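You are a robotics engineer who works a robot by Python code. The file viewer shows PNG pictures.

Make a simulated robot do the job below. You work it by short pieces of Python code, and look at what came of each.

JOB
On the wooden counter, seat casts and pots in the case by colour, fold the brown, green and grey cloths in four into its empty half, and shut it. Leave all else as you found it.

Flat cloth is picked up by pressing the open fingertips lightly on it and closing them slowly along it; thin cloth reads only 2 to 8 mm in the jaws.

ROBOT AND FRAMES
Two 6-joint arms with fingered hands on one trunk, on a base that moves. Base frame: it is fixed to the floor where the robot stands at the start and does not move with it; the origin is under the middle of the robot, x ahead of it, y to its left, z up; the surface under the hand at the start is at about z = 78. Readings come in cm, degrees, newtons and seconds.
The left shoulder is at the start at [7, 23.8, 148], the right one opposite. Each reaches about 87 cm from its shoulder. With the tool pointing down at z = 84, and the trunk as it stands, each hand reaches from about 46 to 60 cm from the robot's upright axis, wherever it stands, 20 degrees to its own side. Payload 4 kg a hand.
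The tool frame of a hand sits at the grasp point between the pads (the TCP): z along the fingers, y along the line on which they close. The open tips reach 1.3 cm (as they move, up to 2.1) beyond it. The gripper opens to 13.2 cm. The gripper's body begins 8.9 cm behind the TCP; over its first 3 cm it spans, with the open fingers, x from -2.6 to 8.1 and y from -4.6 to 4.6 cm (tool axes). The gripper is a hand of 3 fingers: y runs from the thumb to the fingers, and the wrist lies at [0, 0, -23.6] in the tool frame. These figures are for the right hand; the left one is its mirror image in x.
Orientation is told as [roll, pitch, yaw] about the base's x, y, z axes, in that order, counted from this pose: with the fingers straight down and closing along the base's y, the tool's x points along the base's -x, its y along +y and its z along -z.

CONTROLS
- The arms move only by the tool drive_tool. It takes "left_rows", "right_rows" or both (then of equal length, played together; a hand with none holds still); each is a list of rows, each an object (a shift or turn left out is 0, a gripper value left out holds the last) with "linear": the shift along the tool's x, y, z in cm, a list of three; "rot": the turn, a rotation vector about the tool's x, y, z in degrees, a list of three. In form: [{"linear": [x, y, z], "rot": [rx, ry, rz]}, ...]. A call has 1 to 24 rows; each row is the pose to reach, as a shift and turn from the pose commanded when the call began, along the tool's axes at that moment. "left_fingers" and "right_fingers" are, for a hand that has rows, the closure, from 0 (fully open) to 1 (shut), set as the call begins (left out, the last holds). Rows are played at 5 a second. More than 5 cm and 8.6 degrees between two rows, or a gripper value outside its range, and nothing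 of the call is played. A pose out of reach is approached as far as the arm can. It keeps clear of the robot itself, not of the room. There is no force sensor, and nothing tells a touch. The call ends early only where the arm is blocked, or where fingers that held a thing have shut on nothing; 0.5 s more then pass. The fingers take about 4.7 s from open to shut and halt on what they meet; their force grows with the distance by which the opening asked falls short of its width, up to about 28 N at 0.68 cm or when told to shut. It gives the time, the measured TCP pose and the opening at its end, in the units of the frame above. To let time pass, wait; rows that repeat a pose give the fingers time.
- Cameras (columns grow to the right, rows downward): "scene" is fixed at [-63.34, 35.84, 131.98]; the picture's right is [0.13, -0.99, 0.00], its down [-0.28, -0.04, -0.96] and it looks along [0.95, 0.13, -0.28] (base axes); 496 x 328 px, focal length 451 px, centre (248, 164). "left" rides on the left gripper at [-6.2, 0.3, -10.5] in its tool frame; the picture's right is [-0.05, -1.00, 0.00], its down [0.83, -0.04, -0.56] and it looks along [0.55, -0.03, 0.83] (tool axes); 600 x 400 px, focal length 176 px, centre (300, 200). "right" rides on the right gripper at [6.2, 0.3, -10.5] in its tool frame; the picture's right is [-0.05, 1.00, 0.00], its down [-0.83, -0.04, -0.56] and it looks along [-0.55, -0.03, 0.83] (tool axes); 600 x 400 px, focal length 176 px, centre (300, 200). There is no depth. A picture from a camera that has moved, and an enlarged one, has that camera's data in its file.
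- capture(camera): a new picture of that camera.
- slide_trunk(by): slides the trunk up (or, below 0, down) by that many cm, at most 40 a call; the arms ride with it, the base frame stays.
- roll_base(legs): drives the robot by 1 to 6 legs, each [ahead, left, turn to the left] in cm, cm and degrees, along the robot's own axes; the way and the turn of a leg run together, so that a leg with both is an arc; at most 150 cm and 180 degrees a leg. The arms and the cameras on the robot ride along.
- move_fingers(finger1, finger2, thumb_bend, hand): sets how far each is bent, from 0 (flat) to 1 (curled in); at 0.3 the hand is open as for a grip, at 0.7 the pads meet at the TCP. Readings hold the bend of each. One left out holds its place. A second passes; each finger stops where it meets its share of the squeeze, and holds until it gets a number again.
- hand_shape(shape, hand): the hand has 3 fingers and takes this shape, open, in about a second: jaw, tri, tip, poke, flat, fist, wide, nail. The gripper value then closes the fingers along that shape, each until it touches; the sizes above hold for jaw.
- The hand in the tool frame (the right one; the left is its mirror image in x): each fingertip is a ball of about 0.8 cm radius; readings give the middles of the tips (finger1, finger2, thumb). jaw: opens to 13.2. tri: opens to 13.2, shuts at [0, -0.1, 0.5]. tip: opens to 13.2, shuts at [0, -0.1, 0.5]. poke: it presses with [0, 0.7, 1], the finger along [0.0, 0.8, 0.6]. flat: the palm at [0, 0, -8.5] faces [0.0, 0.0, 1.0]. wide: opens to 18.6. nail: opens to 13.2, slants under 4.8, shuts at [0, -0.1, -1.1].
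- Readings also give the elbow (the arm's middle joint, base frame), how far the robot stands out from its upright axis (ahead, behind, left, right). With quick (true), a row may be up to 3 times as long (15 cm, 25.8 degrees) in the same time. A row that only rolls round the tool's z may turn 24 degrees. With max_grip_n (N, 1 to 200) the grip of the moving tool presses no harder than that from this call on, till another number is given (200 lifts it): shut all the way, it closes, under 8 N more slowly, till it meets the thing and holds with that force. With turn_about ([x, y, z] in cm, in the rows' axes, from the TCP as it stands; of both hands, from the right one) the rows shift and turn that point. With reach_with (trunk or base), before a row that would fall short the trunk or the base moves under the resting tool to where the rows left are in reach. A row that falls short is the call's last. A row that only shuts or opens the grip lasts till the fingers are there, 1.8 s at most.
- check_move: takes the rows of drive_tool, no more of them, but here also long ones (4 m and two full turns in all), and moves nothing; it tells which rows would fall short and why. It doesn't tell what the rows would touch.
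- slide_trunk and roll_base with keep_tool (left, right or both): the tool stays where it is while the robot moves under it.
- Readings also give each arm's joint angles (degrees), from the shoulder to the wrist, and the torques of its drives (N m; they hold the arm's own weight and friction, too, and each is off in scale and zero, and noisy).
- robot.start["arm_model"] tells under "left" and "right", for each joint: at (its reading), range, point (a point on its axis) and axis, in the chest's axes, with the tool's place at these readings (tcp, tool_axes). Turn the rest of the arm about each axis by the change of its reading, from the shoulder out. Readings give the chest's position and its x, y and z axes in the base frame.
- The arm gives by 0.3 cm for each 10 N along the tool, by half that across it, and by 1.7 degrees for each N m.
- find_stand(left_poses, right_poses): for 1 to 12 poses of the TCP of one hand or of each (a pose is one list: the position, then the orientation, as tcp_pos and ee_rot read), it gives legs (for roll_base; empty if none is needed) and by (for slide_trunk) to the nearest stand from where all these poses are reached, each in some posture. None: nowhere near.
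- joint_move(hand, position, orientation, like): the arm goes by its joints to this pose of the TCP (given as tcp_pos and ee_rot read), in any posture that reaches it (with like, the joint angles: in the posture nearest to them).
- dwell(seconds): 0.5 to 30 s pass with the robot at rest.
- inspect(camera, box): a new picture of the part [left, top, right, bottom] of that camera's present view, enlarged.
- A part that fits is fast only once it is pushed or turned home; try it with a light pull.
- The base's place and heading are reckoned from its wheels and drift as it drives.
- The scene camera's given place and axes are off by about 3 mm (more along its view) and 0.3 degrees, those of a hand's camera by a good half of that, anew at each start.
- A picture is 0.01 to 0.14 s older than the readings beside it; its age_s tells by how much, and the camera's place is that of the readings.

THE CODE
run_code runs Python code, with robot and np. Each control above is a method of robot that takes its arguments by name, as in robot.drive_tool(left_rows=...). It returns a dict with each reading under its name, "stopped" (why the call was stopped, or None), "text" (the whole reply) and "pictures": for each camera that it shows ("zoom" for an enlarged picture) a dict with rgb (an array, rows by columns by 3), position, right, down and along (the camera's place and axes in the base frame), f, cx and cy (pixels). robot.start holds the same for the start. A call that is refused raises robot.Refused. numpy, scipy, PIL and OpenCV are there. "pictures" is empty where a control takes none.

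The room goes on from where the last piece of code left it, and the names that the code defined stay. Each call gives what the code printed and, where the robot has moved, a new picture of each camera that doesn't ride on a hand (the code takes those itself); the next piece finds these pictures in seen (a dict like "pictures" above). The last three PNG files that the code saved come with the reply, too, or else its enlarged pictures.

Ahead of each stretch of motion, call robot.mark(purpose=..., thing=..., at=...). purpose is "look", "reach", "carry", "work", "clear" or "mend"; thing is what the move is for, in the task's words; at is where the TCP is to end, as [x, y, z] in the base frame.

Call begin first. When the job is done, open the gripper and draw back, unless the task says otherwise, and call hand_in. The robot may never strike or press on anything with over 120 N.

Request:
begin()

```text
The code runs in /workdir/runs/start0.
clock: 0.0
left_tcp_pos: [30.29, 45.97, 98.59]
left_ee_rot: [0.0, 0.1, -0.1]
left_gripper_width: 13.2
left_shape: jaw
left_bend: [0.3, 0.3, 0.3]
left_fingertips: [[-1.21, 7.35, 0.5], [1.2, 7.42, 0.54], [0.03, -7.58, 0.4]]
left_joint angles: [-34.1, 69.6, 0.0, 111.0, 58.8, -65.2, 111.6]
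left_joint torques: [2.28, 9.16, -0.23, 3.87, 0.07, 0.0, -0.06]
left_elbow: [3.2, 53.8, 137.0]
right_tcp_pos: [43.23, -23.68, 103.11]
right_ee_rot: [-0.1, 0.1, 0.0]
right_gripper_width: 13.2
right_shape: jaw
right_bend: [0.3, 0.3, 0.3]
right_fingertips: [[1.21, 7.41, 0.47], [-1.23, 7.37, 0.51], [-0.02, -7.45, 0.38]]
right_joint angles: [5.7, 0.0, 0.0, 109.0, 0.0, -114.7, -90.0]
right_joint torques: [8.67, -0.4, -0.44, 3.21, -0.11, 0.13, -0.08]
right_elbow: [13.2, -23.8, 116.4]
trunk travel left (down, up): [-92.5, 1.5]
robot x, y, heading: [0.08, -0.14, 0.1]
stands out: [47.0, 24.0, 61.0, 32.0]
chest position: [0.22, 0.16, 147.91]
chest axes: [[1.0, 0.0, -0.0015], [0.0, 1.0, -0.0011], [0.0015, 0.0011, 1.0]]
at 0 s; pictures: scene
```

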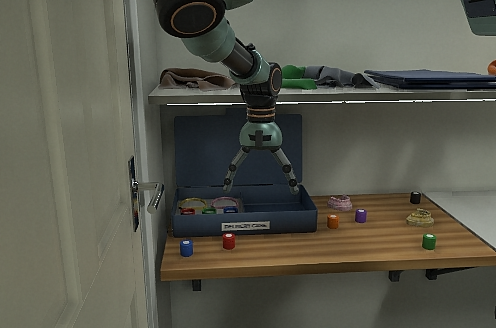

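```python
import numpy as np, json
from PIL import Image
print(robot.start.keys())
for k,v in robot.start.items():
    if k not in ('pictures',): print(k, v if len(str(v))<3000 else str(v)[:3000])
def save(p,name,scale=1):
    im=Image.fromarray(np.asarray(p['rgb']).astype(np.uint8))
    if scale!=1: im=im.resize((int(im.width*scale),int(im.height*scale)),Image.LANCZOS)
    im.save(name)
L=robot.capture(camera='left'); R=robot.capture(camera='right')
print(L['pictures'].keys())
save(L['pictures']['left'],'l0.png',2); save(R['pictures']['right'],'r0.png',2)
S=robot.capture(camera='scene'); save(S['pictures']['scene'],'s0.png',3)
for p in (L['pictures']['left'],R['pictures']['right'],S['pictures']['scene']):
    print({k:v for k,v in p.items() if k!='rgb'})
```

```text
dict_keys(['stopped', 'text', 'clock', 'left_tcp_pos', 'left_ee_rot', 'left_gripper_width', 'left_shape', 'left_bend', 'left_fingertips', 'left_joint angles', 'left_joint torques', 'left_elbow', 'right_tcp_pos', 'right_ee_rot', 'right_gripper_width', 'right_shape', 'right_bend', 'right_fingertips', 'right_joint angles', 'right_joint torques', 'right_elbow', 'trunk travel left (down, up)', 'robot x, y, heading', 'stands out', 'chest position', 'chest axes', 'pictures', 'arm_model'])
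stopped None
text clock: 0.0
left_tcp_pos: [30.29, 45.97, 98.59]
left_ee_rot: [0.0, 0.1, -0.1]
left_gripper_width: 13.2
left_shape: jaw
left_bend: [0.3, 0.3, 0.3]
left_fingertips: [[-1.21, 7.35, 0.5], [1.2, 7.42, 0.54], [0.03, -7.58, 0.4]]
left_joint angles: [-34.1, 69.6, 0.0, 111.0, 58.8, -65.2, 111.6]
left_joint torques: [2.28, 9.16, -0.23, 3.87, 0.07, 0.0, -0.06]
left_elbow: [3.2, 53.8, 137.0]
right_tcp_pos: [43.23, -23.68, 103.11]
right_ee_rot: [-0.1, 0.1, 0.0]
right_gripper_width: 13.2
right_shape: jaw
right_bend: [0.3, 0.3, 0.3]
right_fingertips: [[1.21, 7.41, 0.47], [-1.23, 7.37, 0.51], [-0.02, -7.45, 0.38]]
right_joint angles: [5.7, 0.0, 0.0, 109.0, 0.0, -114.7, -90.0]
right_joint torques: [8.67, -0.4, -0.44, 3.21, -0.11, 0.13, -0.08]
right_elbow: [13.2, -23.8, 116.4]
trunk travel left (down, up): [-92.5, 1.5]
robot x, y, heading: [0.08, -0.14, 0.1]
stands out: [47.0, 24.0, 61.0, 32.0]
chest position: [0.22, 0.16, 147.91]
chest axes: [[1.0, 0.0, -0.0015], [0.0, 1.0, -0.0011], [0.0015, 0.0011, 1.0]]
clock 0.0
left_tcp_pos [30.29, 45.97, 98.59]
left_ee_rot [0.0, 0.1, -0.1]
left_gripper_width 13.2
left_shape jaw
left_bend [0.3, 0.3, 0.3]
left_fingertips [[-1.21, 7.35, 0.5], [1.2, 7.42, 0.54], [0.03, -7.58, 0.4]]
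left_joint angles [-34.1, 69.6, 0.0, 111.0, 58.8, -65.2, 111.6]
left_joint torques [2.28, 9.16, -0.23, 3.87, 0.07, 0.0, -0.06]
left_elbow [3.2, 53.8, 137.0]
right_tcp_pos [43.23, -23.68, 103.11]
right_ee_rot [-0.1, 0.1, 0.0]
right_gripper_width 13.2
right_shape jaw
right_bend [0.3, 0.3, 0.3]
right_fingertips [[1.21, 7.41, 0.47], [-1.23, 7.37, 0.51], [-0.02, -7.45, 0.38]]
right_joint angles [5.7, 0.0, 0.0, 109.0, 0.0, -114.7, -90.0]
right_joint torques [8.67, -0.4, -0.44, 3.21, -0.11, 0.13, -0.08]
right_elbow [13.2, -23.8, 116.4]
trunk travel left (down, up) [-92.5, 1.5]
robot x, y, heading [0.08, -0.14, 0.1]
stands out [47.0, 24.0, 61.0, 32.0]
chest position [0.22, 0.16, 147.91]
chest axes [[1.0, 0.0, -0.0015], [0.0, 1.0, -0.0011], [0.0015, 0.0011, 1.0]]
arm_model {'left': {'at': [-34.12, 69.63, 0.0, 110.98, 58.77, -65.16, 111.59], 'range': [[-66.0, 170.0], [-23.0, 147.0], [0.0, 0.0], [2.0, 144.0], [-164.0, 164.0], [-115.0, 115.0], [-172.0, 172.0]], 'point': [[6.78, 16.63, 0.07], [6.78, 23.61, 0.08], [4.91, 32.63, -2.69], [3.01, 53.67, -10.81], [11.87, 52.91, -16.45], [29.97, 45.72, -25.45], [29.97, 45.73, -30.95]], 'axis': [[0.0, -1.0, -0.0011], [0.8287, 0.0006, -0.5597], [0.0, 0.0, 0.0], [-0.5247, -0.3473, -0.7772], [-0.8435, 0.3352, 0.4197], [-0.3702, -0.929, -0.0021], [-0.0011, -0.0018, 1.0]], 'slides': [False, False, False, False, False, False, False], 'tcp': [29.99, 45.76, -49.09], 'tool_axes': [[-1.0, 0.0024, -0.0011], [0.0024, 1.0, 0.0018], [0.0011, 0.0018, -1.0]]}, 'right': {'at': [5.71, 0.02, 0.0, 109.01, 0.0, -114.71, -90.0], 'range': [[-66.0, 170.0], [-23.0, 147.0], [0.0, 0.0], [2.0, 144.0], [-164.0, 164.0], [-115.0, 115.0], [-172.0, 172.0]], 'point': [[6.78, -16.94, 0.04], [6.78, -23.92, 0.03], [7.75, -23.92, -9.54], [12.99, -23.9, -31.56], [23.41, -23.9, -30.04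], [42.88, -23.91, -21.04], [42.89, -23.91, -26.54]], 'axis': [[0.0, -1.0, -0.0011], [-0.9949, 0.0001, -0.101], [0.0, 0.0, 0.0], [0.0, -1.0, -0.0007], [0.9077, -0.0003, 0.4196], [0.0, -1.0, -0.0007], [0.0017, 0.0007, -1.0]], 'slides': [False, False, False, False, False, False, False], 'tcp': [42.92, -23.89, -44.67], 'tool_axes': [[-1.0, 0.0, -0.0017], [0.0, 1.0, 0.0007], [0.0017, 0.0007, -1.0]]}}
dict_keys(['left'])
{'position': array([ 36.35,  46.4 , 109.02]), 'right': array([ 0.0495, -0.9988, -0.0011]), 'down': array([-0.8301, -0.0416,  0.5561]), 'along': array([-0.5554, -0.0266, -0.8311]), 'f': 176.5, 'cx': 300.0, 'cy': 200.0, 'age_s': 0.038}
{'position': array([ 37.12, -23.28, 113.55]), 'right': array([ 5.230e-02,  9.987e-01, -1.000e-04]), 'down': array([ 0.8308, -0.0435,  0.5548]), 'along': array([ 0.5541, -0.0291, -0.832 ]), 'f': 176.5, 'cx': 300.0, 'cy': 200.0, 'age_s': 0.033}
{'position': array([-63.34,  35.84, 131.98]), 'right': array([ 0.1317, -0.9913,  0.    ]), 'down': array([-0.2825, -0.0375, -0.9585]), 'along': array([ 0.9502,  0.1263, -0.285 ]), 'f': 450.6, 'cx': 248.0, 'cy': 164.0, 'age_s': 0.075}
at 0 s; pictures: l0.png, r0.png, s0.png
```

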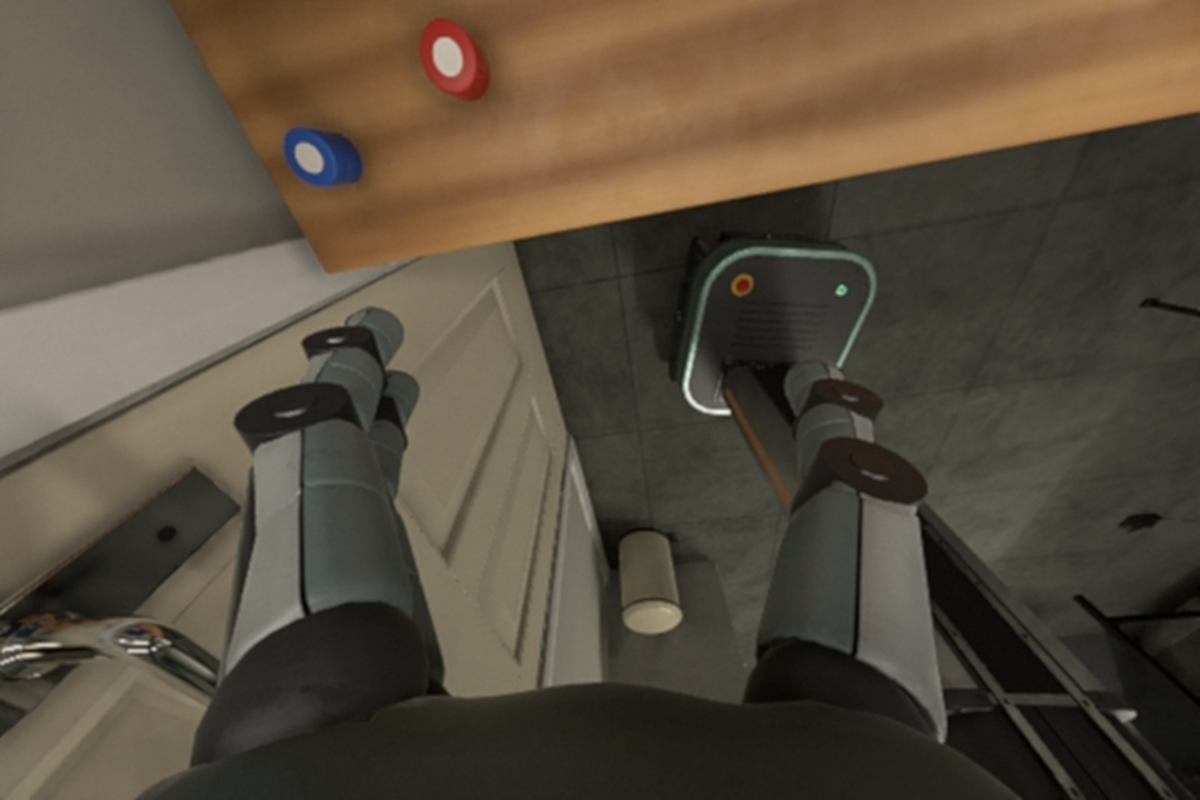

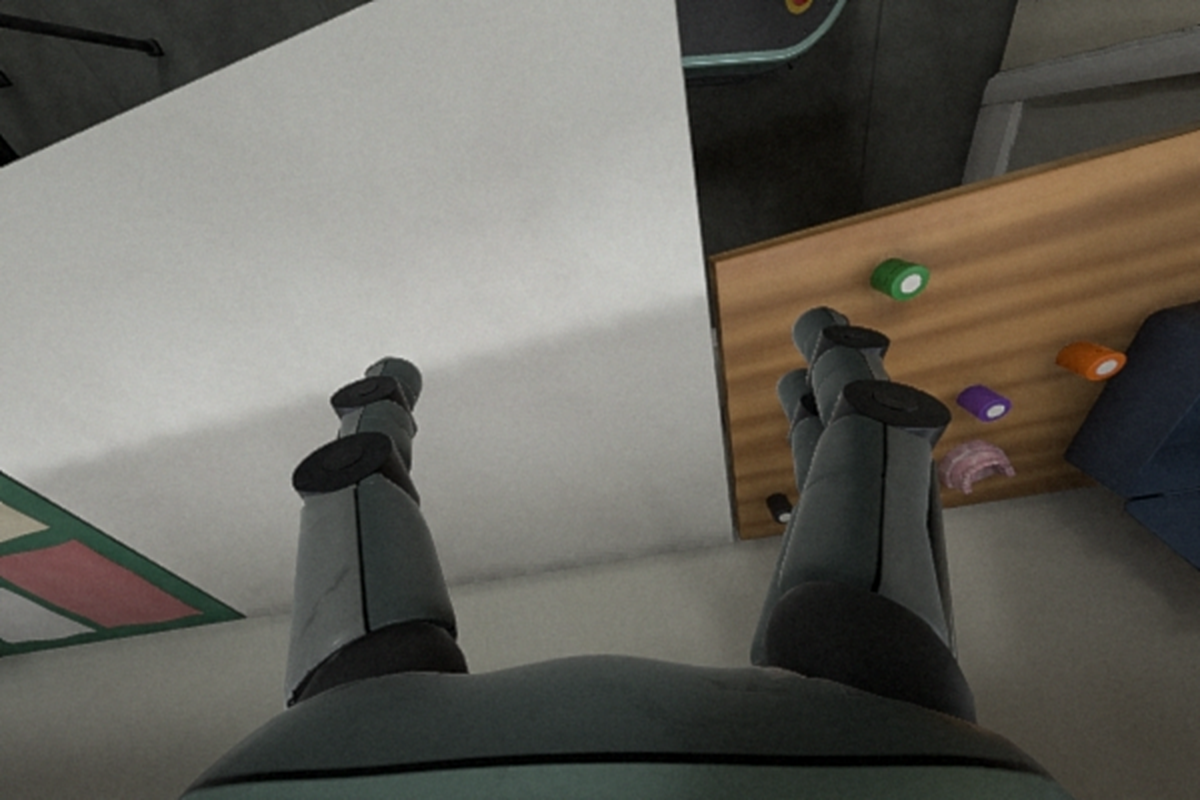

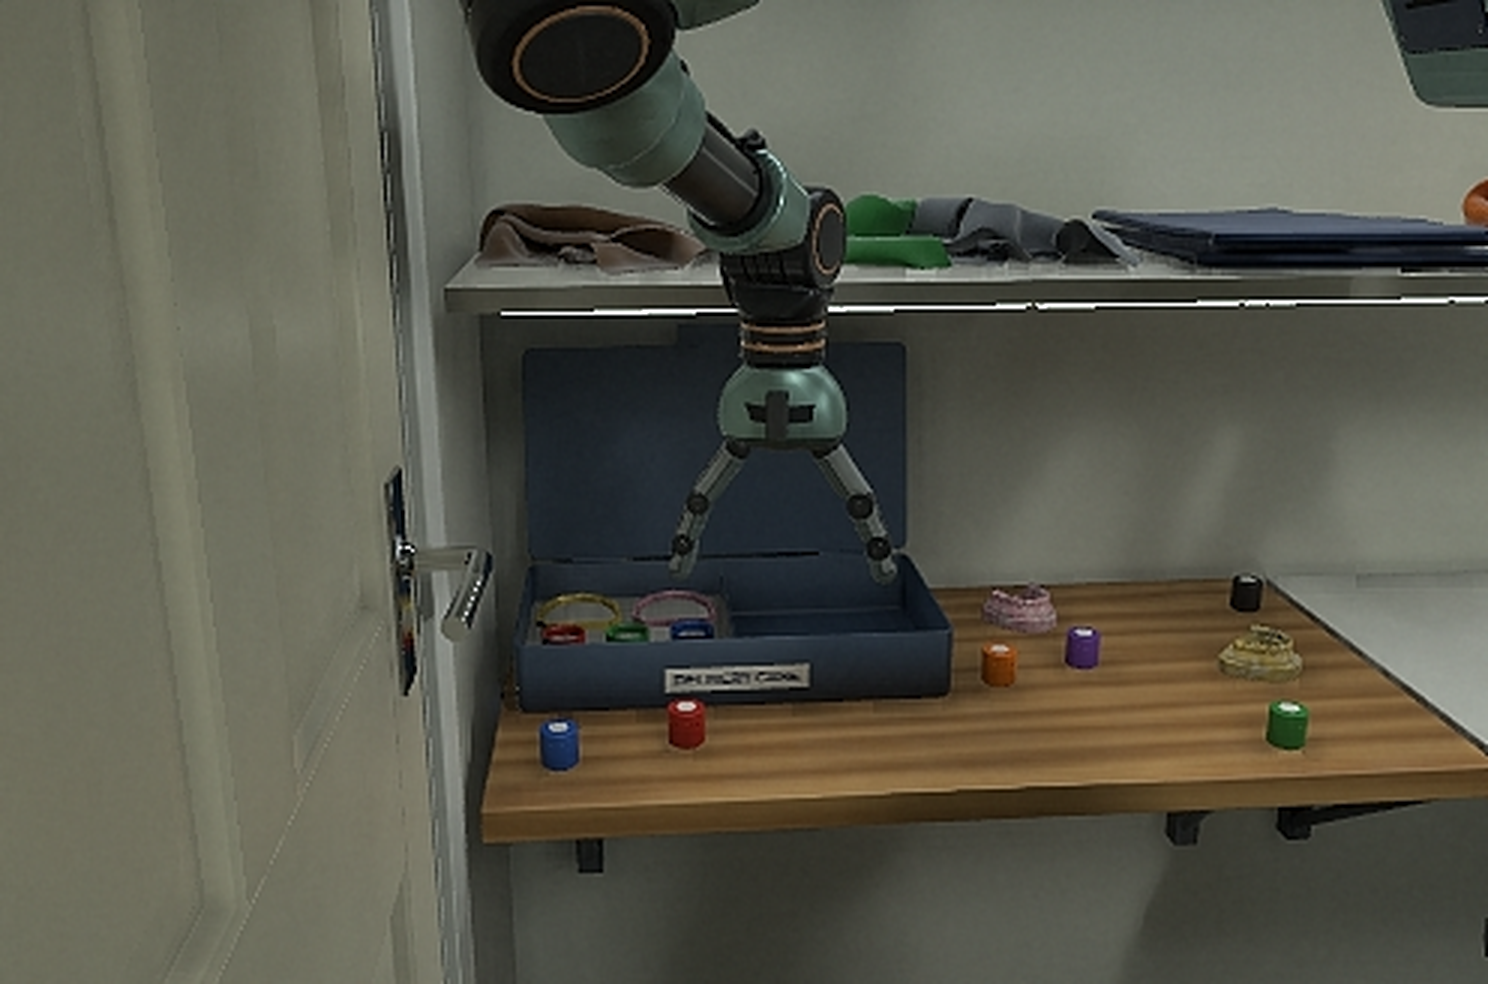

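```python
a=robot.inspect(camera='scene',box=[165,175,325,245]); save(a['pictures']['zoom'],'z1.png'); print(a['pictures']['zoom']['rgb'].shape)
b=robot.inspect(camera='scene',box=[145,50,395,110]); save(b['pictures']['zoom'],'z2.png'); print(b['pictures']['zoom']['rgb'].shape)
c=robot.inspect(camera='scene',box=[315,180,455,260]); save(c['pictures']['zoom'],'z3.png')
print({k:v for k,v in a['pictures']['zoom'].items() if k!='rgb'})
```

```text
(328, 496, 3)
(328, 496, 3)
{'position': array([-63.34,  35.84, 131.98]), 'right': array([ 0.1317, -0.9913,  0.    ]), 'down': array([-0.2825, -0.0375, -0.9585]), 'along': array([ 0.9502,  0.1263, -0.285 ]), 'f': 1396.8, 'cx': 257.3, 'cy': 21.4, 'age_s': 0.075}
at 0 s; pictures: z1.png, z2.png, z3.png
```

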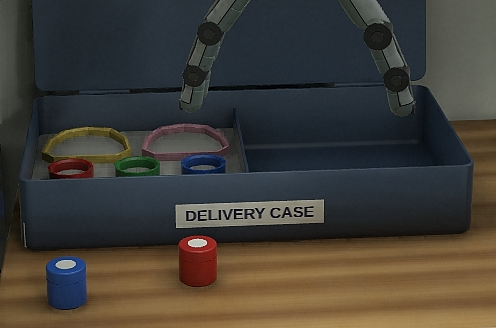

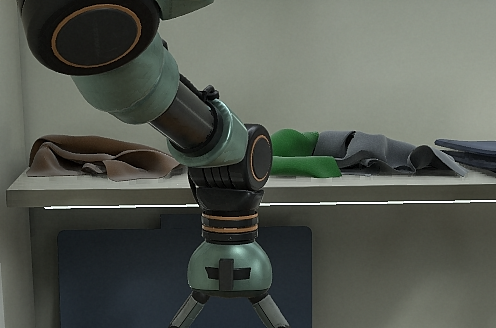

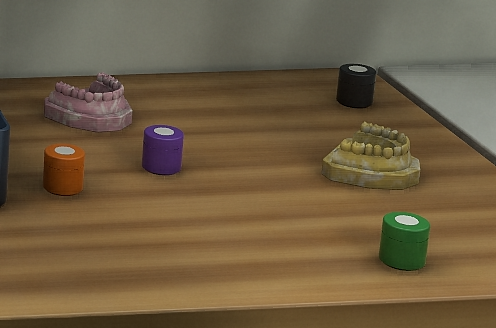

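```python
from scipy.spatial.transform import Rotation as Rot
import cv2
def ray(p,u,v):
    d=np.array(p['along'])+np.array(p['right'])*(u-p['cx'])/p['f']+np.array(p['down'])*(v-p['cy'])/p['f']
    return np.array(p['position'],float),d/np.linalg.norm(d)
def onz(p,u,v,z):
    o,d=ray(p,u,v); return o+d*(z-o[2])/d[2]
def onx(p,u,v,x):
    o,d=ray(p,u,v); return o+d*(x-o[0])/d[0]
def proj(p,X):
    d=np.array(X,float)-p['position']; a=d@p['along']
    return np.array([p['cx']+p['f']*(d@p['right'])/a,p['cy']+p['f']*(d@p['down'])/a])
def tri(*obs):
    A=np.zeros((3,3));b=np.zeros(3);rs=[]
    for p,u,v in obs:
        o,d=ray(p,u,v);M=np.eye(3)-np.outer(d,d);A+=M;b+=M@o;rs.append((o,M))
    X=np.linalg.solve(A,b)
    return X.round(2),[round(float(np.linalg.norm(M@(X-o))),2) for o,M in rs]
np.set_printoptions(precision=2,suppress=True,linewidth=160)
L0=L['pictures']['left'];R0=R['pictures']['right'];S0=S['pictures']['scene']
Z1=a['pictures']['zoom'];Z2=b['pictures']['zoom'];Z3=c['pictures']['zoom']
print('blue top',tri((L0,309/2,157/2),(Z1,65,264)))
print('red top',tri((L0,447/2,57/2),(Z1,197.5,242.5)))
print('green top',tri((R0,911/2,284/2),(Z3,406.5,220)))
print('orange top',tri((R0,1107/2,368/2),(Z3,64,150.5)))
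print('purple top',tri((R0,996/2,411/2),(Z3,164,131)))
print('black top',tri((R0,785/2,517/2),(Z3,358.5,68)))
print('counter FL',tri((L0,329/2,273/2),(S0,483/3,812/3)))
print('counter BR',tri((R0,739/2,539/2),(Z3,377,68)))
for z in (77,78,79):
    print(z,'FR',onz(R0,716/2,262/2,z),'FL',onz(L0,329/2,273/2,z),onz(S0,483/3,812/3,z))
```

```text
blue top (array([35.78, 64.83, 81.46]), [0.27, 0.27])
red top (array([40.96, 55.03, 81.46]), [0.33, 0.33])
green top (array([47.28,  3.72, 81.62]), [0.2, 0.2])
orange top (array([57.07, 27.57, 81.54]), [0.16, 0.16])
purple top (array([62.01, 19.23, 81.62]), [0.13, 0.13])
black top (array([79.01,  0.17, 81.78]), [0.07, 0.07])
counter FL (array([27.5 , 68.78, 77.96]), [0.31, 0.31])
counter BR (array([87.98, -3.75, 78.78]), [0.15, 0.15])
77 FR [ 45.71 -12.27  77.  ] FL [27.19 69.87 77.  ] [28.8  69.01 77.  ]
78 FR [ 45.47 -12.57  78.  ] FL [27.48 69.14 78.  ] [27.13 68.41 78.  ]
79 FR [ 45.24 -12.87  79.  ] FL [27.76 68.4  79.  ] [25.45 67.8  79.  ]
at 0 s; pictures: none, as the robot has not moved
```

```python
import time
TH=np.radians(12.4)
U=np.array([np.cos(TH),np.sin(TH),0]);V=np.array([-np.sin(TH),np.cos(TH),0]);Zv=np.array([0,0,1.])
def toC(X): X=np.array(X,float); return np.array([X@U,X@V,X[2]])
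def toB(c): return c[0]*U+c[1]*V+c[2]*Zv
def onu(p,u,v,uu):
    o,d=ray(p,u,v); return o+d*(uu-o@U)/(d@U)
def onv(p,u,v,vv):
    o,d=ray(p,u,v); return o+d*(vv-o@V)/(d@V)
print('front edge', [toC(onz(L0,u/2,v/2,78)) for u,v in [(329,273),(520,238),(830,181),(1199,110)]])
print('front edge R', [toC(onz(R0,u/2,v/2,78)) for u,v in [(716,262),(960,190),(1199,131)]])
print('front edge S', [toC(onz(S0,u/3,v/3,78)) for u,v in [(483,812),(1000,789),(1487,768)]])
print('back edge S', [toC(onz(S0,u/3,v/3,78)) for u,v in [(935,588),(1265,577)]])
print('back edge R', [toC(onz(R0,u/2,v/2,78)) for u,v in [(739,539),(1090,487)]])
print('white table', [toC(onz(R0,u/2,v/2,78)) for u,v in [(733,540),(700,295),(677,0),(372,0),(0,165)]])
print('case bottom front', [toC(onz(Z1,u,v,78)) for u,v in [(27,250),(250,240),(468,231)]])
for n,X in dict(blue=[35.78,64.83,81.46],red=[40.96,55.03,81.46],green=[47.28,3.72,81.6],orange=[57.07,27.57,81.5],purple=[62.01,19.23,81.6],black=[79,0.17,81.7]).items(): print(n,toC(X))
print('shelf back-left',toC(onu(S0,478/3,253/3,85.3)))
for vv in (61,62,63): print('shelf front-left',toC(onv(S0,447/3,289/3,vv)),toC(onv(S0,447/3,311/3,vv)))
for box,n in (([140,55,240,120],'a'),([270,55,390,110],'b'),([380,40,496,115],'c')):
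    q=robot.inspect(camera='scene',box=box)['pictures']['zoom']; globals()['Zs'+n]=q; save(q,'z'+n+'.png',2)
```

```text
front edge [array([41.68, 61.62, 78.  ]), array([41.63, 44.76, 78.  ]), array([41.57, 20.78, 78.  ]), array([41.7 , -3.21, 78.  ])]
front edge R [array([ 41.71, -22.04,  78.  ]), array([41.31, -1.12, 78.  ]), array([41.86, 16.23, 78.  ])]
front edge S [array([41.18, 60.98, 78.  ]), array([41.34, 19.84, 78.  ]), array([ 41.38, -21.41,  78.  ])]
back edge S [array([86.96, 15.  , 78.  ]), array([ 87.3 , -23.82,  78.  ])]
back edge R [array([ 86.61, -22.29,  78.  ]), array([87.55, 27.39, 78.  ])]
white table [array([ 86.62, -23.26,  78.  ]), array([ 44.5 , -23.88,  78.  ]), array([ 23.56, -23.09,  78.  ]), array([ 17.98, -43.36,  78.  ]), array([ 17.93, -79.22,  78.  ])]
case bottom front [array([58.54, 59.3 , 78.  ]), array([58.9 , 39.71, 78.  ]), array([59.1 , 19.98, 78.  ])]
blue [48.87 55.63 81.46]
red [51.82 44.95 81.46]
green [46.98 -6.52 81.6 ]
orange [61.66 14.67 81.5 ]
purple [64.69  5.47 81.6 ]
black [ 77.19 -16.8   81.7 ]
shelf back-left [ 85.3   63.77 116.21]
shelf front-left [ 39.4   61.   118.99] [ 38.7  61.  117.6]
shelf front-left [ 46.95  62.   117.95] [ 46.2   62.   116.44]
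shelf front-left [ 54.5  63.  116.9] [ 53.69  63.   115.28]
at 0 s; pictures: za.png, zb.png, zc.png
```

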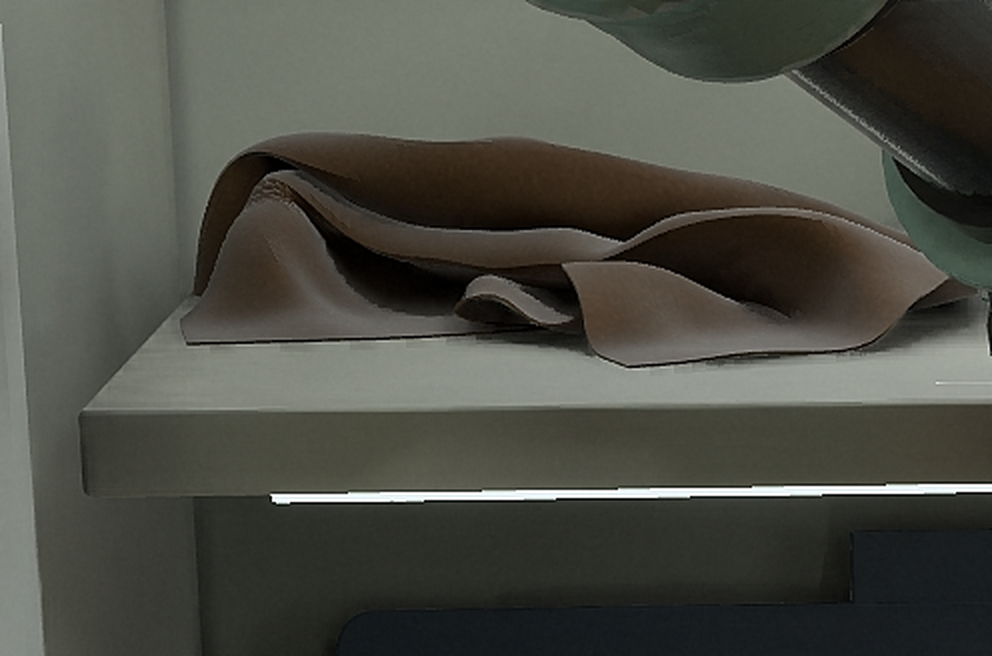

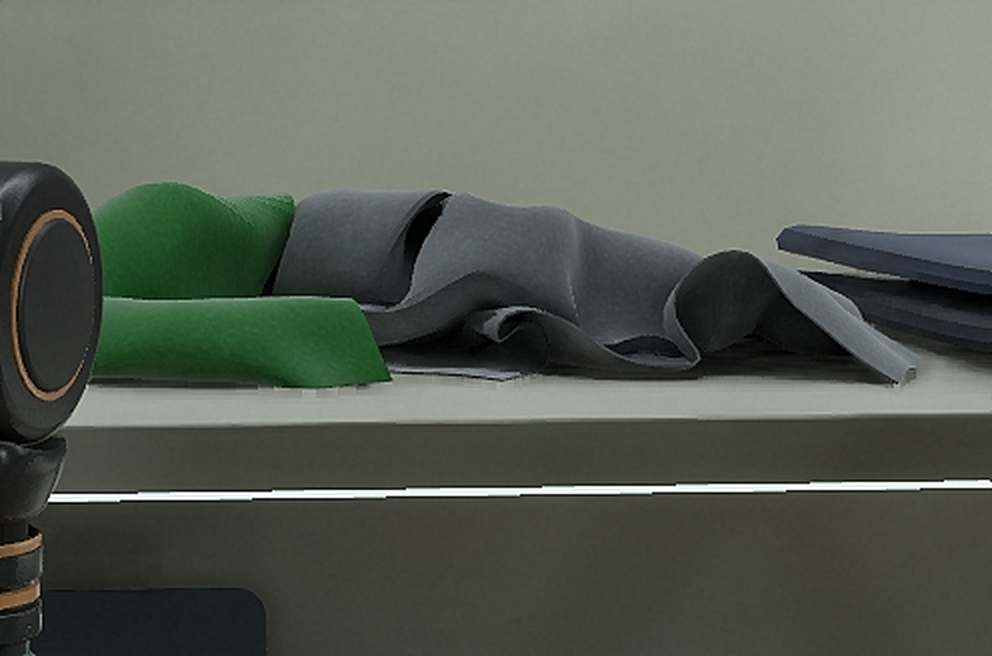

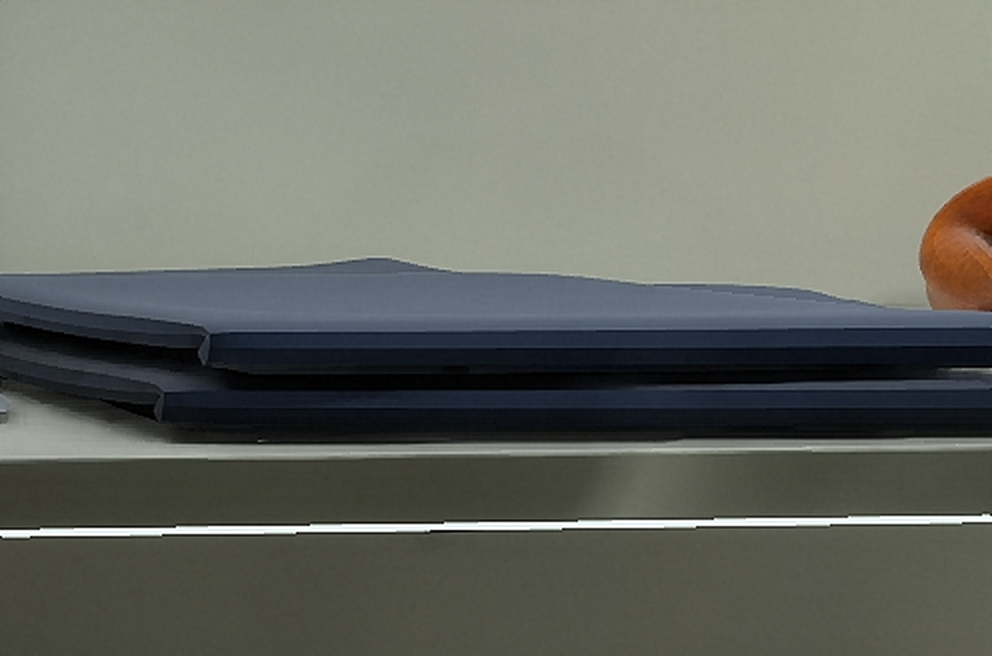

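```python
from scipy.optimize import least_squares
AM=robot.start['arm_model']
def fk(side,q):
    m=AM[side];Rm=np.eye(3);t=np.zeros(3);pts=[]
    for i in range(7):
        p=np.array(m['point'][i]);pts.append(Rm@p+t)
        ax=np.array(m['axis'][i]);n=np.linalg.norm(ax)
        if n<1e-6: continue
        Ri=Rot.from_rotvec(ax/n*np.radians(q[i]-m['at'][i])).as_matrix()
        t=t+Rm@(p-Ri@p);Rm=Rm@Ri
    return Rm@np.array(m['tcp'])+t, Rm@np.array(m['tool_axes']).T, np.array(pts)
R00=np.diag([-1.,1,-1])
def rpy2R(r): return Rot.from_euler('xyz',r,degrees=True).as_matrix()@R00
def R2rpy(Rm): return Rot.from_matrix(Rm@R00.T).as_euler('xyz',degrees=True)
RC=np.column_stack([U,V,Zv])
def ik(side,p,Rm,q0):
    m=AM[side];idx=[0,1,3,4,5,6];lo=np.array([m['range'][i][0] for i in idx]);hi=np.array([m['range'][i][1] for i in idx])
    def f(x):
        q=np.zeros(7);q[idx]=x;pp,RR,_=fk(side,q)
        return np.r_[pp-p,Rot.from_matrix(RR@Rm.T).as_rotvec()*20]
    r=least_squares(f,np.clip(np.array(q0,float)[idx],lo+.01,hi-.01),bounds=(lo,hi),xtol=1e-5,ftol=1e-6)
    q=np.zeros(7);q[idx]=r.x
    return q,float(np.linalg.norm(r.fun))
for s in ('left','right'):
    print(fk(s,robot.start[s+'_joint angles'])); print(fk(s,[0,0,0,0,0,0,0]))
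# case
for u_ in (58.6,): print('front top',[toC(onu(Z1,u,v,u_+d)) for u,v,d in [(20,181,0),(250,174,.3),(470,165,.5)]])
print('back top',[toC(onz(Z1,u,v,84.3)) for u,v in [(36,98),(235,90),(420,86)]])
for z in (80,81,82):
    print(z,'rings',[toC(onz(Z1,u,v,z)) for u,v in [(71,164),(138,161),(204,159),(86,143),(186,139)]])
print('casts',toC(onz(Z3,88,120,78)),toC(onz(Z3,372,176,78)))
for h in (15,20,25): print('base',h,[onz(L0,u/2,v/2,h) for u,v in [(770,245),(685,340),(865,310),(715,412)]],onz(R0,720/2,62/2,h))
q=robot.inspect(camera='scene',box=[370,230,496,328])['pictures']['zoom']; save(q,'za.png',2)
q=robot.inspect(camera='left',box=[300,50,600,250])['pictures']['zoom']; save(q,'zb.png',2)
```

```text
(array([ 29.98,  45.73, -49.09]), array([[-1.,  0.,  0.],
       [ 0.,  1.,  0.],
       [-0.,  0., -1.]]), array([[  6.78,  16.63,   0.07],
       [  6.78,  23.61,   0.08],
       [  4.91,  32.63,  -2.69],
       [  3.01,  53.66, -10.82],
       [ 11.87,  52.9 , -16.46],
       [ 29.97,  45.71, -25.45],
       [ 29.97,  45.71, -30.95]]))
(array([  6.9 ,  23.7 , -87.16]), array([[ 0.,  1.,  0.],
       [ 1., -0.,  0.],
       [ 0.,  0., -1.]]), array([[  6.78,  16.63,   0.07],
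       [  6.78,  23.61,   0.08],
       [  6.8 ,  23.62,  -9.54],
       [  9.82,  23.64, -31.97],
       [  6.83,  23.65, -42.07],
       [  6.87,  23.68, -63.52],
       [  6.87,  23.68, -69.02]]))
(array([ 42.91, -23.87, -44.68]), array([[-1., -0.,  0.],
       [-0.,  1.,  0.],
       [-0.,  0., -1.]]), array([[  6.78, -16.94,   0.04],
       [  6.78, -23.92,   0.03],
       [  7.75, -23.92,  -9.54],
       [ 12.98, -23.89, -31.56],
       [ 23.41, -23.89, -30.04],
       [ 42.88, -23.9 , -21.05],
       [ 42.89, -23.9 , -26.55]]))
(array([  6.92, -23.84, -87.2 ]), array([[-0.,  1.,  0.],
       [ 1.,  0.,  0.],
       [ 0.,  0., -1.]]), array([[  6.78, -16.94,   0.04],
       [  6.78, -23.92,   0.03],
       [  6.79, -23.92,  -9.59],
       [  9.82, -23.89, -32.02],
       [  6.84, -23.88, -42.12],
       [  6.87, -23.86, -63.57],
       [  6.88, -23.86, -69.07]]))
front top [array([58.6, 59.6, 84.5]), array([58.9 , 39.7 , 84.32]), array([59.1 , 20.08, 84.41])]
back top [array([80.43, 59.69, 84.3 ]), array([81.17, 39.47, 84.3 ]), array([80.8 , 20.28, 84.3 ])]
80 rings [array([73.1 , 56.03, 80.  ]), array([73.32, 49.54, 80.  ]), array([73.3 , 43.08, 80.  ]), array([78.56, 54.76, 80.  ]), array([78.81, 44.65, 80.  ])]
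81 rings [array([70.66, 55.88, 81.  ]), array([70.87, 49.52, 81.  ]), array([70.84, 43.19, 81.  ]), array([76.  , 54.64, 81.  ]), array([76.25, 44.73, 81.  ])]
82 rings [array([68.21, 55.74, 82.  ]), array([68.42, 49.5 , 82.  ]), array([68.39, 43.3 , 82.  ]), array([73.45, 54.52, 82.  ]), array([73.69, 44.81, 82.  ])]
casts [75.96  8.38 78.  ] [ 62.05 -11.49  78.  ]
base 15 [array([21.75,  3.63, 15.  ]), array([-4.51, 19.99, 15.  ]), array([  6.75, -27.54,  15.  ]), array([-29.31,   5.51,  15.  ])] [20.95  2.17 15.  ]
base 20 [array([22.53,  5.91, 20.  ]), array([-2.34, 21.4 , 20.  ]), array([  8.32, -23.61,  20.  ]), array([-25.82,   7.68,  20.  ])] [21.77  0.88 20.  ]
base 25 [array([23.3 ,  8.18, 25.  ]), array([-0.16, 22.8 , 25.  ]), array([  9.89, -19.68,  25.  ]), array([-22.33,   9.86,  25.  ])] [22.59 -0.41 25.  ]
at 0 s; pictures: za.png, zb.png
```

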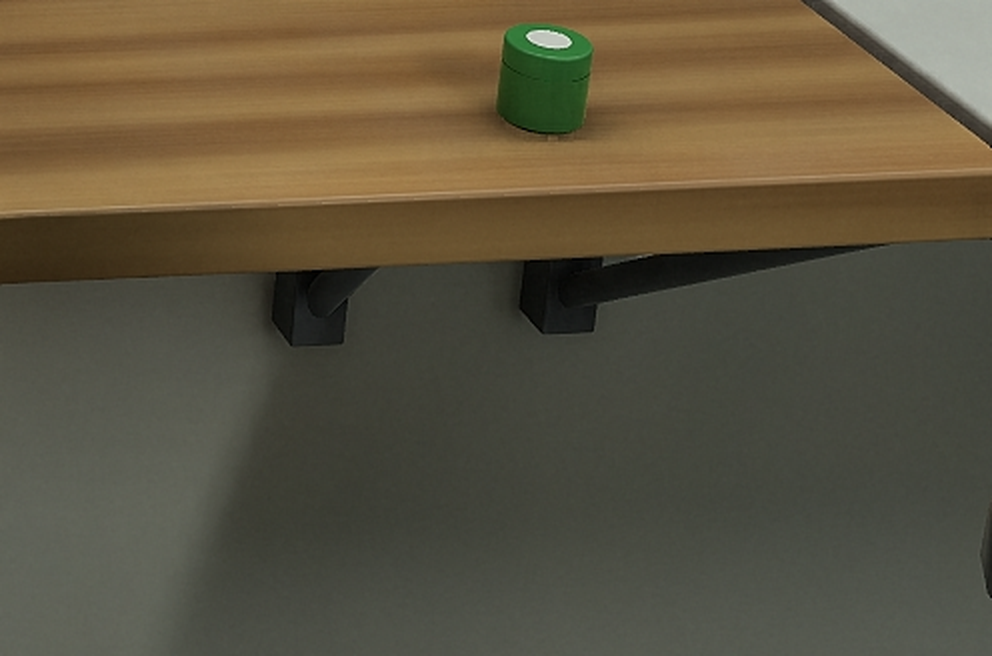

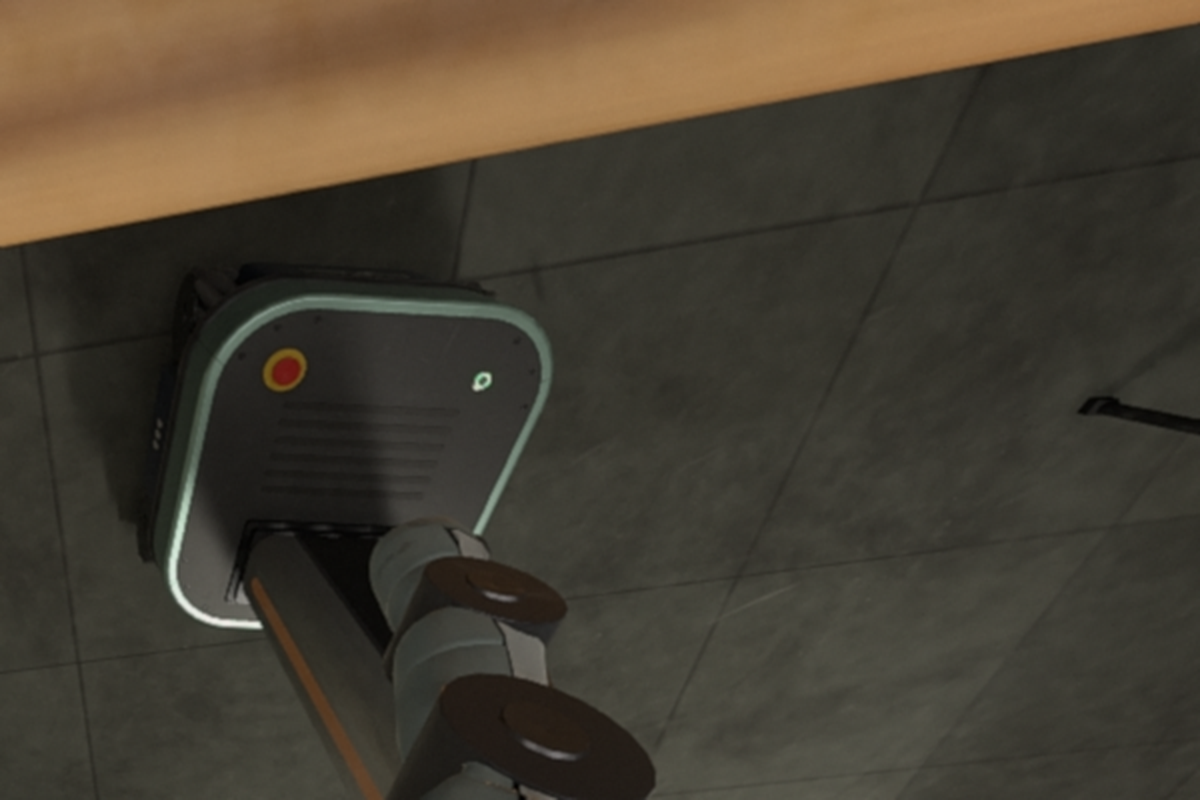

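```python
def Rz(a): return Rot.from_euler('z',a,degrees=True).as_matrix()
def Ry(a): return Rot.from_euler('y',a,degrees=True).as_matrix()
def Rx(a): return Rot.from_euler('x',a,degrees=True).as_matrix()
def ori(yaw,lean=0,az=0):
    # counter-frame tool orientation: fingers lean by 'lean' toward azimuth az
    return Rz(az)@Ry(-lean)@Rz(-az)@Rz(yaw)@R00
E0=np.array([3.03,0,-32.04]);F0=np.array([-2.95,0,-31.55])
T0=np.array([[0,1,0],[1,0,0],[0,0,-1.]])
QL=np.array([r for r in AM['left']['range']])
def aik(side,p,Rm):
    sg=1 if side=='left' else -1
    S_=np.array([6.78,23.62 if sg>0 else -23.92,0.05])
    w=p-23.65*Rm[:,2]-S_;d=np.linalg.norm(w)
    le,lf=np.linalg.norm(E0),np.linalg.norm(F0)
    c_=(d*d-le*le-lf*lf)/(2*le*lf)
    if abs(c_)>1: return []
    q4=np.degrees(np.arccos(c_))+np.degrees(np.arctan2(3.03,32.04)+np.arctan2(2.95,31.55))
    w0=E0+Ry(-q4)@F0;a_,b_=w0[0],-w0[2]
    s_=sg*w[1]/b_
    if abs(s_)>1: return []
    out=[]
    for q2 in (np.degrees(np.arcsin(s_)),180-np.degrees(np.arcsin(s_))):
        w1=Rx(sg*q2)@w0
        q1=np.degrees(np.arctan2(w[0],-w[2])-np.arctan2(w1[0],-w1[2]));q1=(q1+180)%360-180
        Ru=Ry(-q1)@Rx(sg*q2);Rf=Ru@Ry(-q4)
        M=Rf.T@Rm@T0.T
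        e=Rot.from_matrix(M).as_euler('ZYZ',degrees=True)
        for A_,B_,C_ in ((e[0],e[1],e[2]),(e[0]+180,-e[1],e[2]+180)):
            wr=lambda x:(x+180)%360-180
            q=np.array([q1,q2,0,q4,wr(sg*A_),-B_,wr(sg*C_)])
            mg=np.min(np.minimum(q-QL[:,0],QL[:,1]-q)[[0,1,3,4,5,6]])
            out.append((q,mg,S_,S_+Ru@E0,S_+w))
    return out
import warnings;warnings.filterwarnings('ignore')
for s in ('left','right'):
    p,Rm,_=fk(s,robot.start[s+'_joint angles'])
    for o in aik(s,p,Rm): print(s,o[0],round(o[1],1))
```

```text
left [-34.42  70.28   0.   111.05  59.13 -64.67 111.89] 31.6
left [ -34.42   70.28    0.    111.05 -120.87   64.67  -68.11] 31.6
left [-60.99 109.72   0.   111.05  70.38 -28.97 134.31] 5.0
left [ -60.99  109.72    0.    111.05 -109.62   28.97  -45.69] 5.0
right [   5.71   -0.05    0.    108.99    0.01 -114.6   -89.99] 0.4
right [   5.71   -0.05    0.    108.99 -179.99  114.6    90.01] -16.0
right [ -66.28  180.05    0.    108.99 -179.01   -4.65  -90.95] -33.1
right [-66.28 180.05   0.   108.99   0.99   4.65  89.05] -33.1
at 0 s; pictures: none, as the robot has not moved
```

```python
print('handle',tri((S0,407/3,557/3),(L0,5/2,650/2))[0],toC(tri((S0,407/3,557/3),(L0,5/2,650/2))[0]),toC(tri((S0,485/3,556/3),(L0,140/2,635/2))[0]))
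for vv in (62,63,64): print(vv,toC(onv(S0,405/3,555/3,vv)),toC(onv(L0,168/2,533/2,vv)),toC(onv(L0,305/2,238/2,vv)))
print('door bottom',[toC(onz(L0,u/2,v/2,0)) for u,v in [(515,242),(570,435),(610,565)]])
BOX={'shelf':([60.5,-70,114.0],[88,64,116.2]),'lwall':([-100,62.3,0],[100,80,250]),'bwall':([87,-100,0],[100,100,250]),
     'counter':([41.6,-22,75],[87,62,78]),'table':([18,-120,75],[87,-23,78.5]),'handle':([8,55,100],[26,63,106]),
     'lid':([81,20,84],[87,60,108])}
def dbox(P,b):
    lo,hi=np.array(b[0]),np.array(b[1]);d=np.maximum(lo-P,P-hi)
    return np.linalg.norm(np.maximum(d,0),axis=-1)+np.minimum(d.max(axis=-1),0)
def arm(side,base,pC,RCm,qref=None,skip=()):
    # base=(u,v,heading in counter frame,chest z) ; returns q,joint margin,clearance,what
    Rb=Rz(base[2]);t=np.array([base[0],base[1],base[3]])
    sols=aik(side,Rb.T@(np.array(pC,float)-t),Rb.T@RCm)
    sols=[s_ for s_ in sols if s_[0][1]<90] 
    if not sols: return None
    if qref is None: s_=max(sols,key=lambda o:o[1])
    else: s_=min(sols,key=lambda o:np.abs(o[0]-qref).sum())
    q,mg,S_,E_,W_=s_;S_,E_,W_=[Rb@x+t for x in (S_,E_,W_)]
    sg=-1 if side=='left' else 1
    pts=[(S_+(E_-S_)*k,6.3) for k in np.linspace(0,1,5)]+[(E_+(W_-E_)*k,r) for k,r in ((.2,5.8),(.4,5),(.6,4.5),(.8,4.8),(1,5))]
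    pts+=[(pC+RCm@np.array(o),r) for o,r in (([0,0,-18],3.5),([0,0,-12],4.6),([sg*6.2,0,-10.5],2.3))]
    P=np.array([p for p,r in pts]);r=np.array([r for p,r in pts])
    best=(99,None)
    for n,b_ in BOX.items():
        if n in skip: continue
        d=dbox(P,b_)-r;i=d.argmin()
        if d[i]<best[0]: best=(round(float(d[i]),1),(n,int(i)))
    mg=min(mg,q[3]-20)
    return q.round(0),round(float(mg),1),best[0],best[1]
def bestz(side,b3,pC,RCm,zs=range(112,149,3)):
    o=[]
    for z in zs:
        r=arm(side,(*b3,z),np.array(pC,float),RCm)
        if r: o.append((min(r[1]/2,r[2]),z,r))
    return max(o,key=lambda x:x[0]) if o else (-99,None,None)
T=[('yel',[62,-11.5,81],ori(50)),('pink',[76,8.4,81],ori(30)),('green',[47,-6.5,81],ori(0)),('sy',[74.5,54.6,83.5],ori(0)),('sp',[74.5,44.7,83.5],ori(0)),('blue',[48.9,55.6,81],ori(30,20,30))]
res=[]
for bu in (5,10,15,20,25):
  for bv in (-5,0,5,10,15,20):
    for h in (-40,-30,-20,-10,0):
        sc=[bestz('left',(bu,bv,h),p,R_) for n,p,R_ in T]
        res.append((min(s_[0] for s_ in sc),bu,bv,h,[(round(s_[0],1),s_[1]) for s_ in sc]))
res.sort(key=lambda x:-x[0])
for r in res[:12]: print(r)
```

```text
handle [ 18.62  69.67 102.37] [ 33.15  64.05 102.37] [ 32.68  58.77 102.19]
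62 [ 21.57  62.   106.05] [33.63 62.   97.79] [44.52 62.   77.91]
63 [ 27.23  63.   104.12] [33.14 63.   97.33] [44.48 63.   76.63]
64 [ 32.88  64.   102.18] [32.66 64.   96.87] [44.44 64.   75.36]
door bottom [array([31.2 , 64.69,  0.  ]), array([-40.99,  64.31,   0.  ]), array([-133.18,   62.26,    0.  ])]
(-2.0, 5, 5, -30, [(-0.6, 118), (3.3, 121), (4.0, 148), (-2.0, 112), (-2.0, 112), (3.3, 142)])
(-2.0, 5, 5, -20, [(0.2, 124), (3.3, 115), (0.8, 148), (-2.0, 112), (-2.0, 112), (3.3, 145)])
(-2.0, 5, 10, -30, [(-1.2, 112), (3.3, 118), (2.4, 148), (-2.0, 112), (-2.0, 112), (3.2, 148)])
(-2.0, 5, 10, -20, [(-0.6, 124), (3.3, 112), (-0.5, 148), (-2.0, 112), (-2.0, 112), (3.3, 148)])
(-2.0, 5, 15, -30, [(-1.6, 127), (3.3, 115), (1.2, 148), (-2.0, 112), (-2.0, 112), (-0.7, 148)])
(-2.0, 10, -5, -30, [(1.3, 127), (3.3, 121), (6.6, 148), (-2.0, 112), (-2.0, 124), (3.3, 145)])
(-2.0, 10, 0, -30, [(1.1, 124), (3.3, 124), (4.0, 148), (-2.0, 118), (-2.0, 124), (3.3, 145)])
(-2.0, 10, 0, -20, [(1.2, 133), (3.3, 121), (0.6, 148), (-2.0, 112), (-2.0, 112), (3.3, 142)])
(-2.0, 10, 5, -30, [(0.9, 121), (3.3, 124), (1.8, 148), (-2.0, 124), (-2.0, 124), (3.3, 145)])
(-2.0, 10, 5, -20, [(0.8, 139), (3.3, 121), (-1.3, 148), (-2.0, 112), (-2.0, 112), (3.3, 145)])
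(-2.0, 10, 10, -30, [(0.9, 124), (3.3, 124), (0.2, 148), (-2.0, 124), (-2.0, 121), (2.0, 148)])
(-2.0, 10, 15, -30, [(0.2, 127), (3.3, 121), (-0.8, 148), (-2.0, 127), (-2.0, 115), (-1.6, 148)])
at 0 s; pictures: none, as the robot has not moved
```

```python
from scipy.spatial.transform import Slerp
from scipy.ndimage import gaussian_filter1d
BOX['lwall']=([-100,63.6,0],[100,80,250]);BOX['handle']=([19,57,100],[35,64,104.5])
ST={'r':robot.start};CMD={}
def meas(side,r=None):
    r=r or ST['r'];return toC(r[side+'_tcp_pos']),RC.T@rpy2R(r[side+'_ee_rot'])
def sync(*sides):
    for s in sides or ('left','right'): CMD[s]=meas(s)
sync()
def baseC():
    r=ST['r'];c=toC(r['chest position']);return (c[0],c[1],r['robot x, y, heading'][2]-12.4,c[2])
def show(r=None,sides=('left','right')):
    r=r or ST['r']
    print('t',r['clock'],'stopped',r['stopped'],'base',np.round(baseC(),1))
    for s in sides:
        p,Rm=meas(s,r);print(' ',s,p,'z',Rm[:,2],'y',Rm[:,1],'w',r[s+'_gripper_width'],'q',r[s+'_joint angles'],'err',(p-CMD[s][0]))
def plan(paths,v=3.6,w=7.0,blend=0.12,nmin=2):
    # paths: {side:[(pos,R),...]} equal length; returns {side:[(pos,R)]} per row
    n=len(next(iter(paths.values())));P={s:[CMD[s]]+[(np.array(p,float),R_) for p,R_ in paths[s]] for s in paths}
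    vs=v if hasattr(v,'__len__') else [v]*n
    cost=[max(max(np.linalg.norm(P[s][i+1][0]-P[s][i][0])/vs[i],np.degrees(Rot.from_matrix(P[s][i+1][1]@P[s][i][1].T).magnitude())/w) for s in P)+1e-3 for i in range(n)]
    tk=np.r_[0,np.cumsum(cost)];Tt=tk[-1]
    N=max(nmin,int(np.ceil(Tt+1.0)))
    td=np.arange(-3,Tt+3,0.05);tc=np.clip(td,0,Tt)
    # ease in and out over about one row
    sp=np.ones(N);
    if N>2: sp[0]=.6;sp[-1]=.45
    tt=np.cumsum(sp)/sp.sum()*Tt
    out={}
    for s in P:
        pos=np.array([np.interp(tc,tk,[p[0][k] for p in P[s]]) for k in range(3)]).T
        qs=Slerp(tk,Rot.from_matrix([p[1] for p in P[s]]))(tc).as_quat()
        for i in range(1,len(qs)):
            if qs[i]@qs[i-1]<0: qs[i]=-qs[i]
        sg=max(blend,0.01)/0.05
        pos=gaussian_filter1d(pos,sg,axis=0,mode='nearest');qs=gaussian_filter1d(qs,sg,axis=0,mode='nearest')
        rows=[(np.array([np.interp(t,td,pos[:,k]) for k in range(3)]),Rot.from_quat([np.interp(t,td,qs[:,k]) for k in range(4)]).as_matrix()) for t in tt[:-1]]
        out[s]=rows+[P[s][-1]]
    return out
def check(pl,base=None,skip=(),verbose=False):
    base=base or baseC();ok=True
    for s in pl:
        q=np.array(ST['r'][s+'_joint angles']);worst=(99,);wm=(99,);dq=0
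        for i,(p,R_) in enumerate(pl[s]):
            r=arm(s,base,p,R_,qref=q,skip=skip)
            if r is None: print(s,'row',i,'unreachable',p);ok=False;continue
            dq=max(dq,np.abs(r[0]-q).max());q=r[0]
            if verbose: print(i,p,r)
            if r[2]<worst[0]: worst=(r[2],r[3],i)
            if r[1]<wm[0]: wm=(r[1],i,r[0])
        print(s,len(pl[s]),'rows; clearance',worst,'margin',wm,'max dq',dq,'end q',q)
        ok=ok and wm[0]>0
    return ok
def play(pl,fingers=None,grip=None,**kw):
    n=len(next(iter(pl.values())));i=0
    while i<n:
        k=n-i if n-i<=24 else min(24,int(np.ceil((n-i)/np.ceil((n-i)/24))))
        args={}
        for s in pl:
            p0,R0_=CMD[s]
            args[s+'_rows']=[{'linear':[round(float(x),3) for x in R0_.T@(p-p0)],'rot':[round(float(x),3) for x in Rot.from_matrix(R0_.T@R_).as_rotvec(degrees=True)]} for p,R_ in pl[s][i:i+k]]
            if fingers and s in fingers and i==0: args[s+'_fingers']=float(fingers[s])
        if grip and i==0: args['max_grip_n']=grip
        r=robot.drive_tool(**args,**kw);ST['r']=r
        if r['stopped']:
            print('STOPPED',r['text']);sync(*pl.keys());return r
        for s in pl: CMD[s]=pl[s][i+k-1]
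        i+=k
    return r
def mark(purpose,thing,pC): robot.mark(purpose=purpose,thing=thing,at=[round(float(x),1) for x in toB(pC)])
def cap(cam,name=None,scale=2):
    p=robot.capture(camera=cam)['pictures'][cam]
    if name: save(p,name,scale)
    return p
def zoom(cam,box,name=None,scale=2):
    p=robot.inspect(camera=cam,box=[int(x) for x in box])['pictures']['zoom']
    if name: save(p,name,scale)
    return p
pl=plan({'left':[([56,39,96],ori(0,28,0))],'right':[(toC([50,-26,112]),ori(-12.4,55,-12.4))]})
check(pl,verbose=False)
```

```text
left 9 rows; clearance (4.7, ('shelf', 12), 8) margin (34.6, 0, array([-31.,  66.,   0., 109.,  57., -66., 110.])) max dq 3.5999999999999943 end q [-13.  45.   0.  92.  36. -52. 107.]
right 9 rows; clearance (19.1, ('shelf', 11), 0) margin (3.1, 0, array([   4.,    0.,    0.,  112.,    0., -112.,  -90.])) max dq 9.0 end q [-18.   9.   0. 129.   3. -56. -83.]
at 0 s; pictures: none, as the robot has not moved
```

```python
mark('reach','casts',[56,39,96])
r=play(pl);show()
L1=cap('left','l1.png');R1=cap('right','r1.png')
```

```text
STOPPED clock: 3.1
left_tcp_pos: [43.03, 49.25, 95.59]
left_ee_rot: [0.3, -24.5, 11.0]
left_gripper_width: 13.2
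left_shape: jaw
left_bend: [0.3, 0.3, 0.3]
left_fingertips: [[-1.21, 7.35, 0.5], [1.2, 7.42, 0.54], [0.03, -7.58, 0.4]]
left_joint angles: [-18.7, 48.5, 0.0, 97.0, 38.1, -52.8, 110.3]
left_joint torques: [2.66, 9.7, -0.1, 5.47, 0.06, 0.37, -0.04]
left_elbow: [3.0, 47.8, 126.9]
right_tcp_pos: [49.39, -25.76, 111.02]
right_ee_rot: [0.3, -49.1, -0.2]
right_gripper_width: 13.2
right_shape: jaw
right_bend: [0.3, 0.3, 0.3]
right_fingertips: [[1.21, 7.41, 0.47], [-1.23, 7.37, 0.51], [-0.02, -7.45, 0.38]]
right_joint angles: [-15.8, 8.9, 0.0, 129.9, 4.3, -64.6, -83.6]
right_joint torques: [4.48, 1.84, -0.46, 3.57, -0.19, 0.82, -0.14]
right_elbow: [1.3, -28.7, 116.7]
left joints allow a turn about the tool's z of: [280.0, -60.0]
right joints allow a turn about the tool's z of: [250.0, -80.0]
trunk travel left (down, up): [-92.5, 1.5]
robot x, y, heading: [0.08, -0.14, 0.1]
stands out: [52.0, 24.0, 58.0, 34.0]
chest position: [0.31, 0.13, 147.9]
chest axes: [[1.0, 0.0008, -0.0021], [-0.0008, 1.0, -0.0009], [0.0021, 0.0009, 1.0]]
stopped in row 9 (left hand): the arm was blocked; the commanded pose is now the measured one
t 3.1 stopped stopped in row 9 (left hand): the arm was blocked; the commanded pose is now the measured one base [  0.3   0.1 -12.3 147.9]
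  left [52.6  38.86 95.59] z [ 0.41 -0.   -0.91] y [0.02 1.   0.  ] w 13.2 q [-18.7, 48.5, 0.0, 97.0, 38.1, -52.8, 110.3] err [0. 0. 0.]
  right [ 42.71 -35.76 111.02] z [ 0.74 -0.16 -0.65] y [0.21 0.98 0.  ] w 13.2 q [-15.8, 8.9, 0.0, 129.9, 4.3, -64.6, -83.6] err [0. 0. 0.]
at 3 s; pictures: scene, l1.png, r1.png
```

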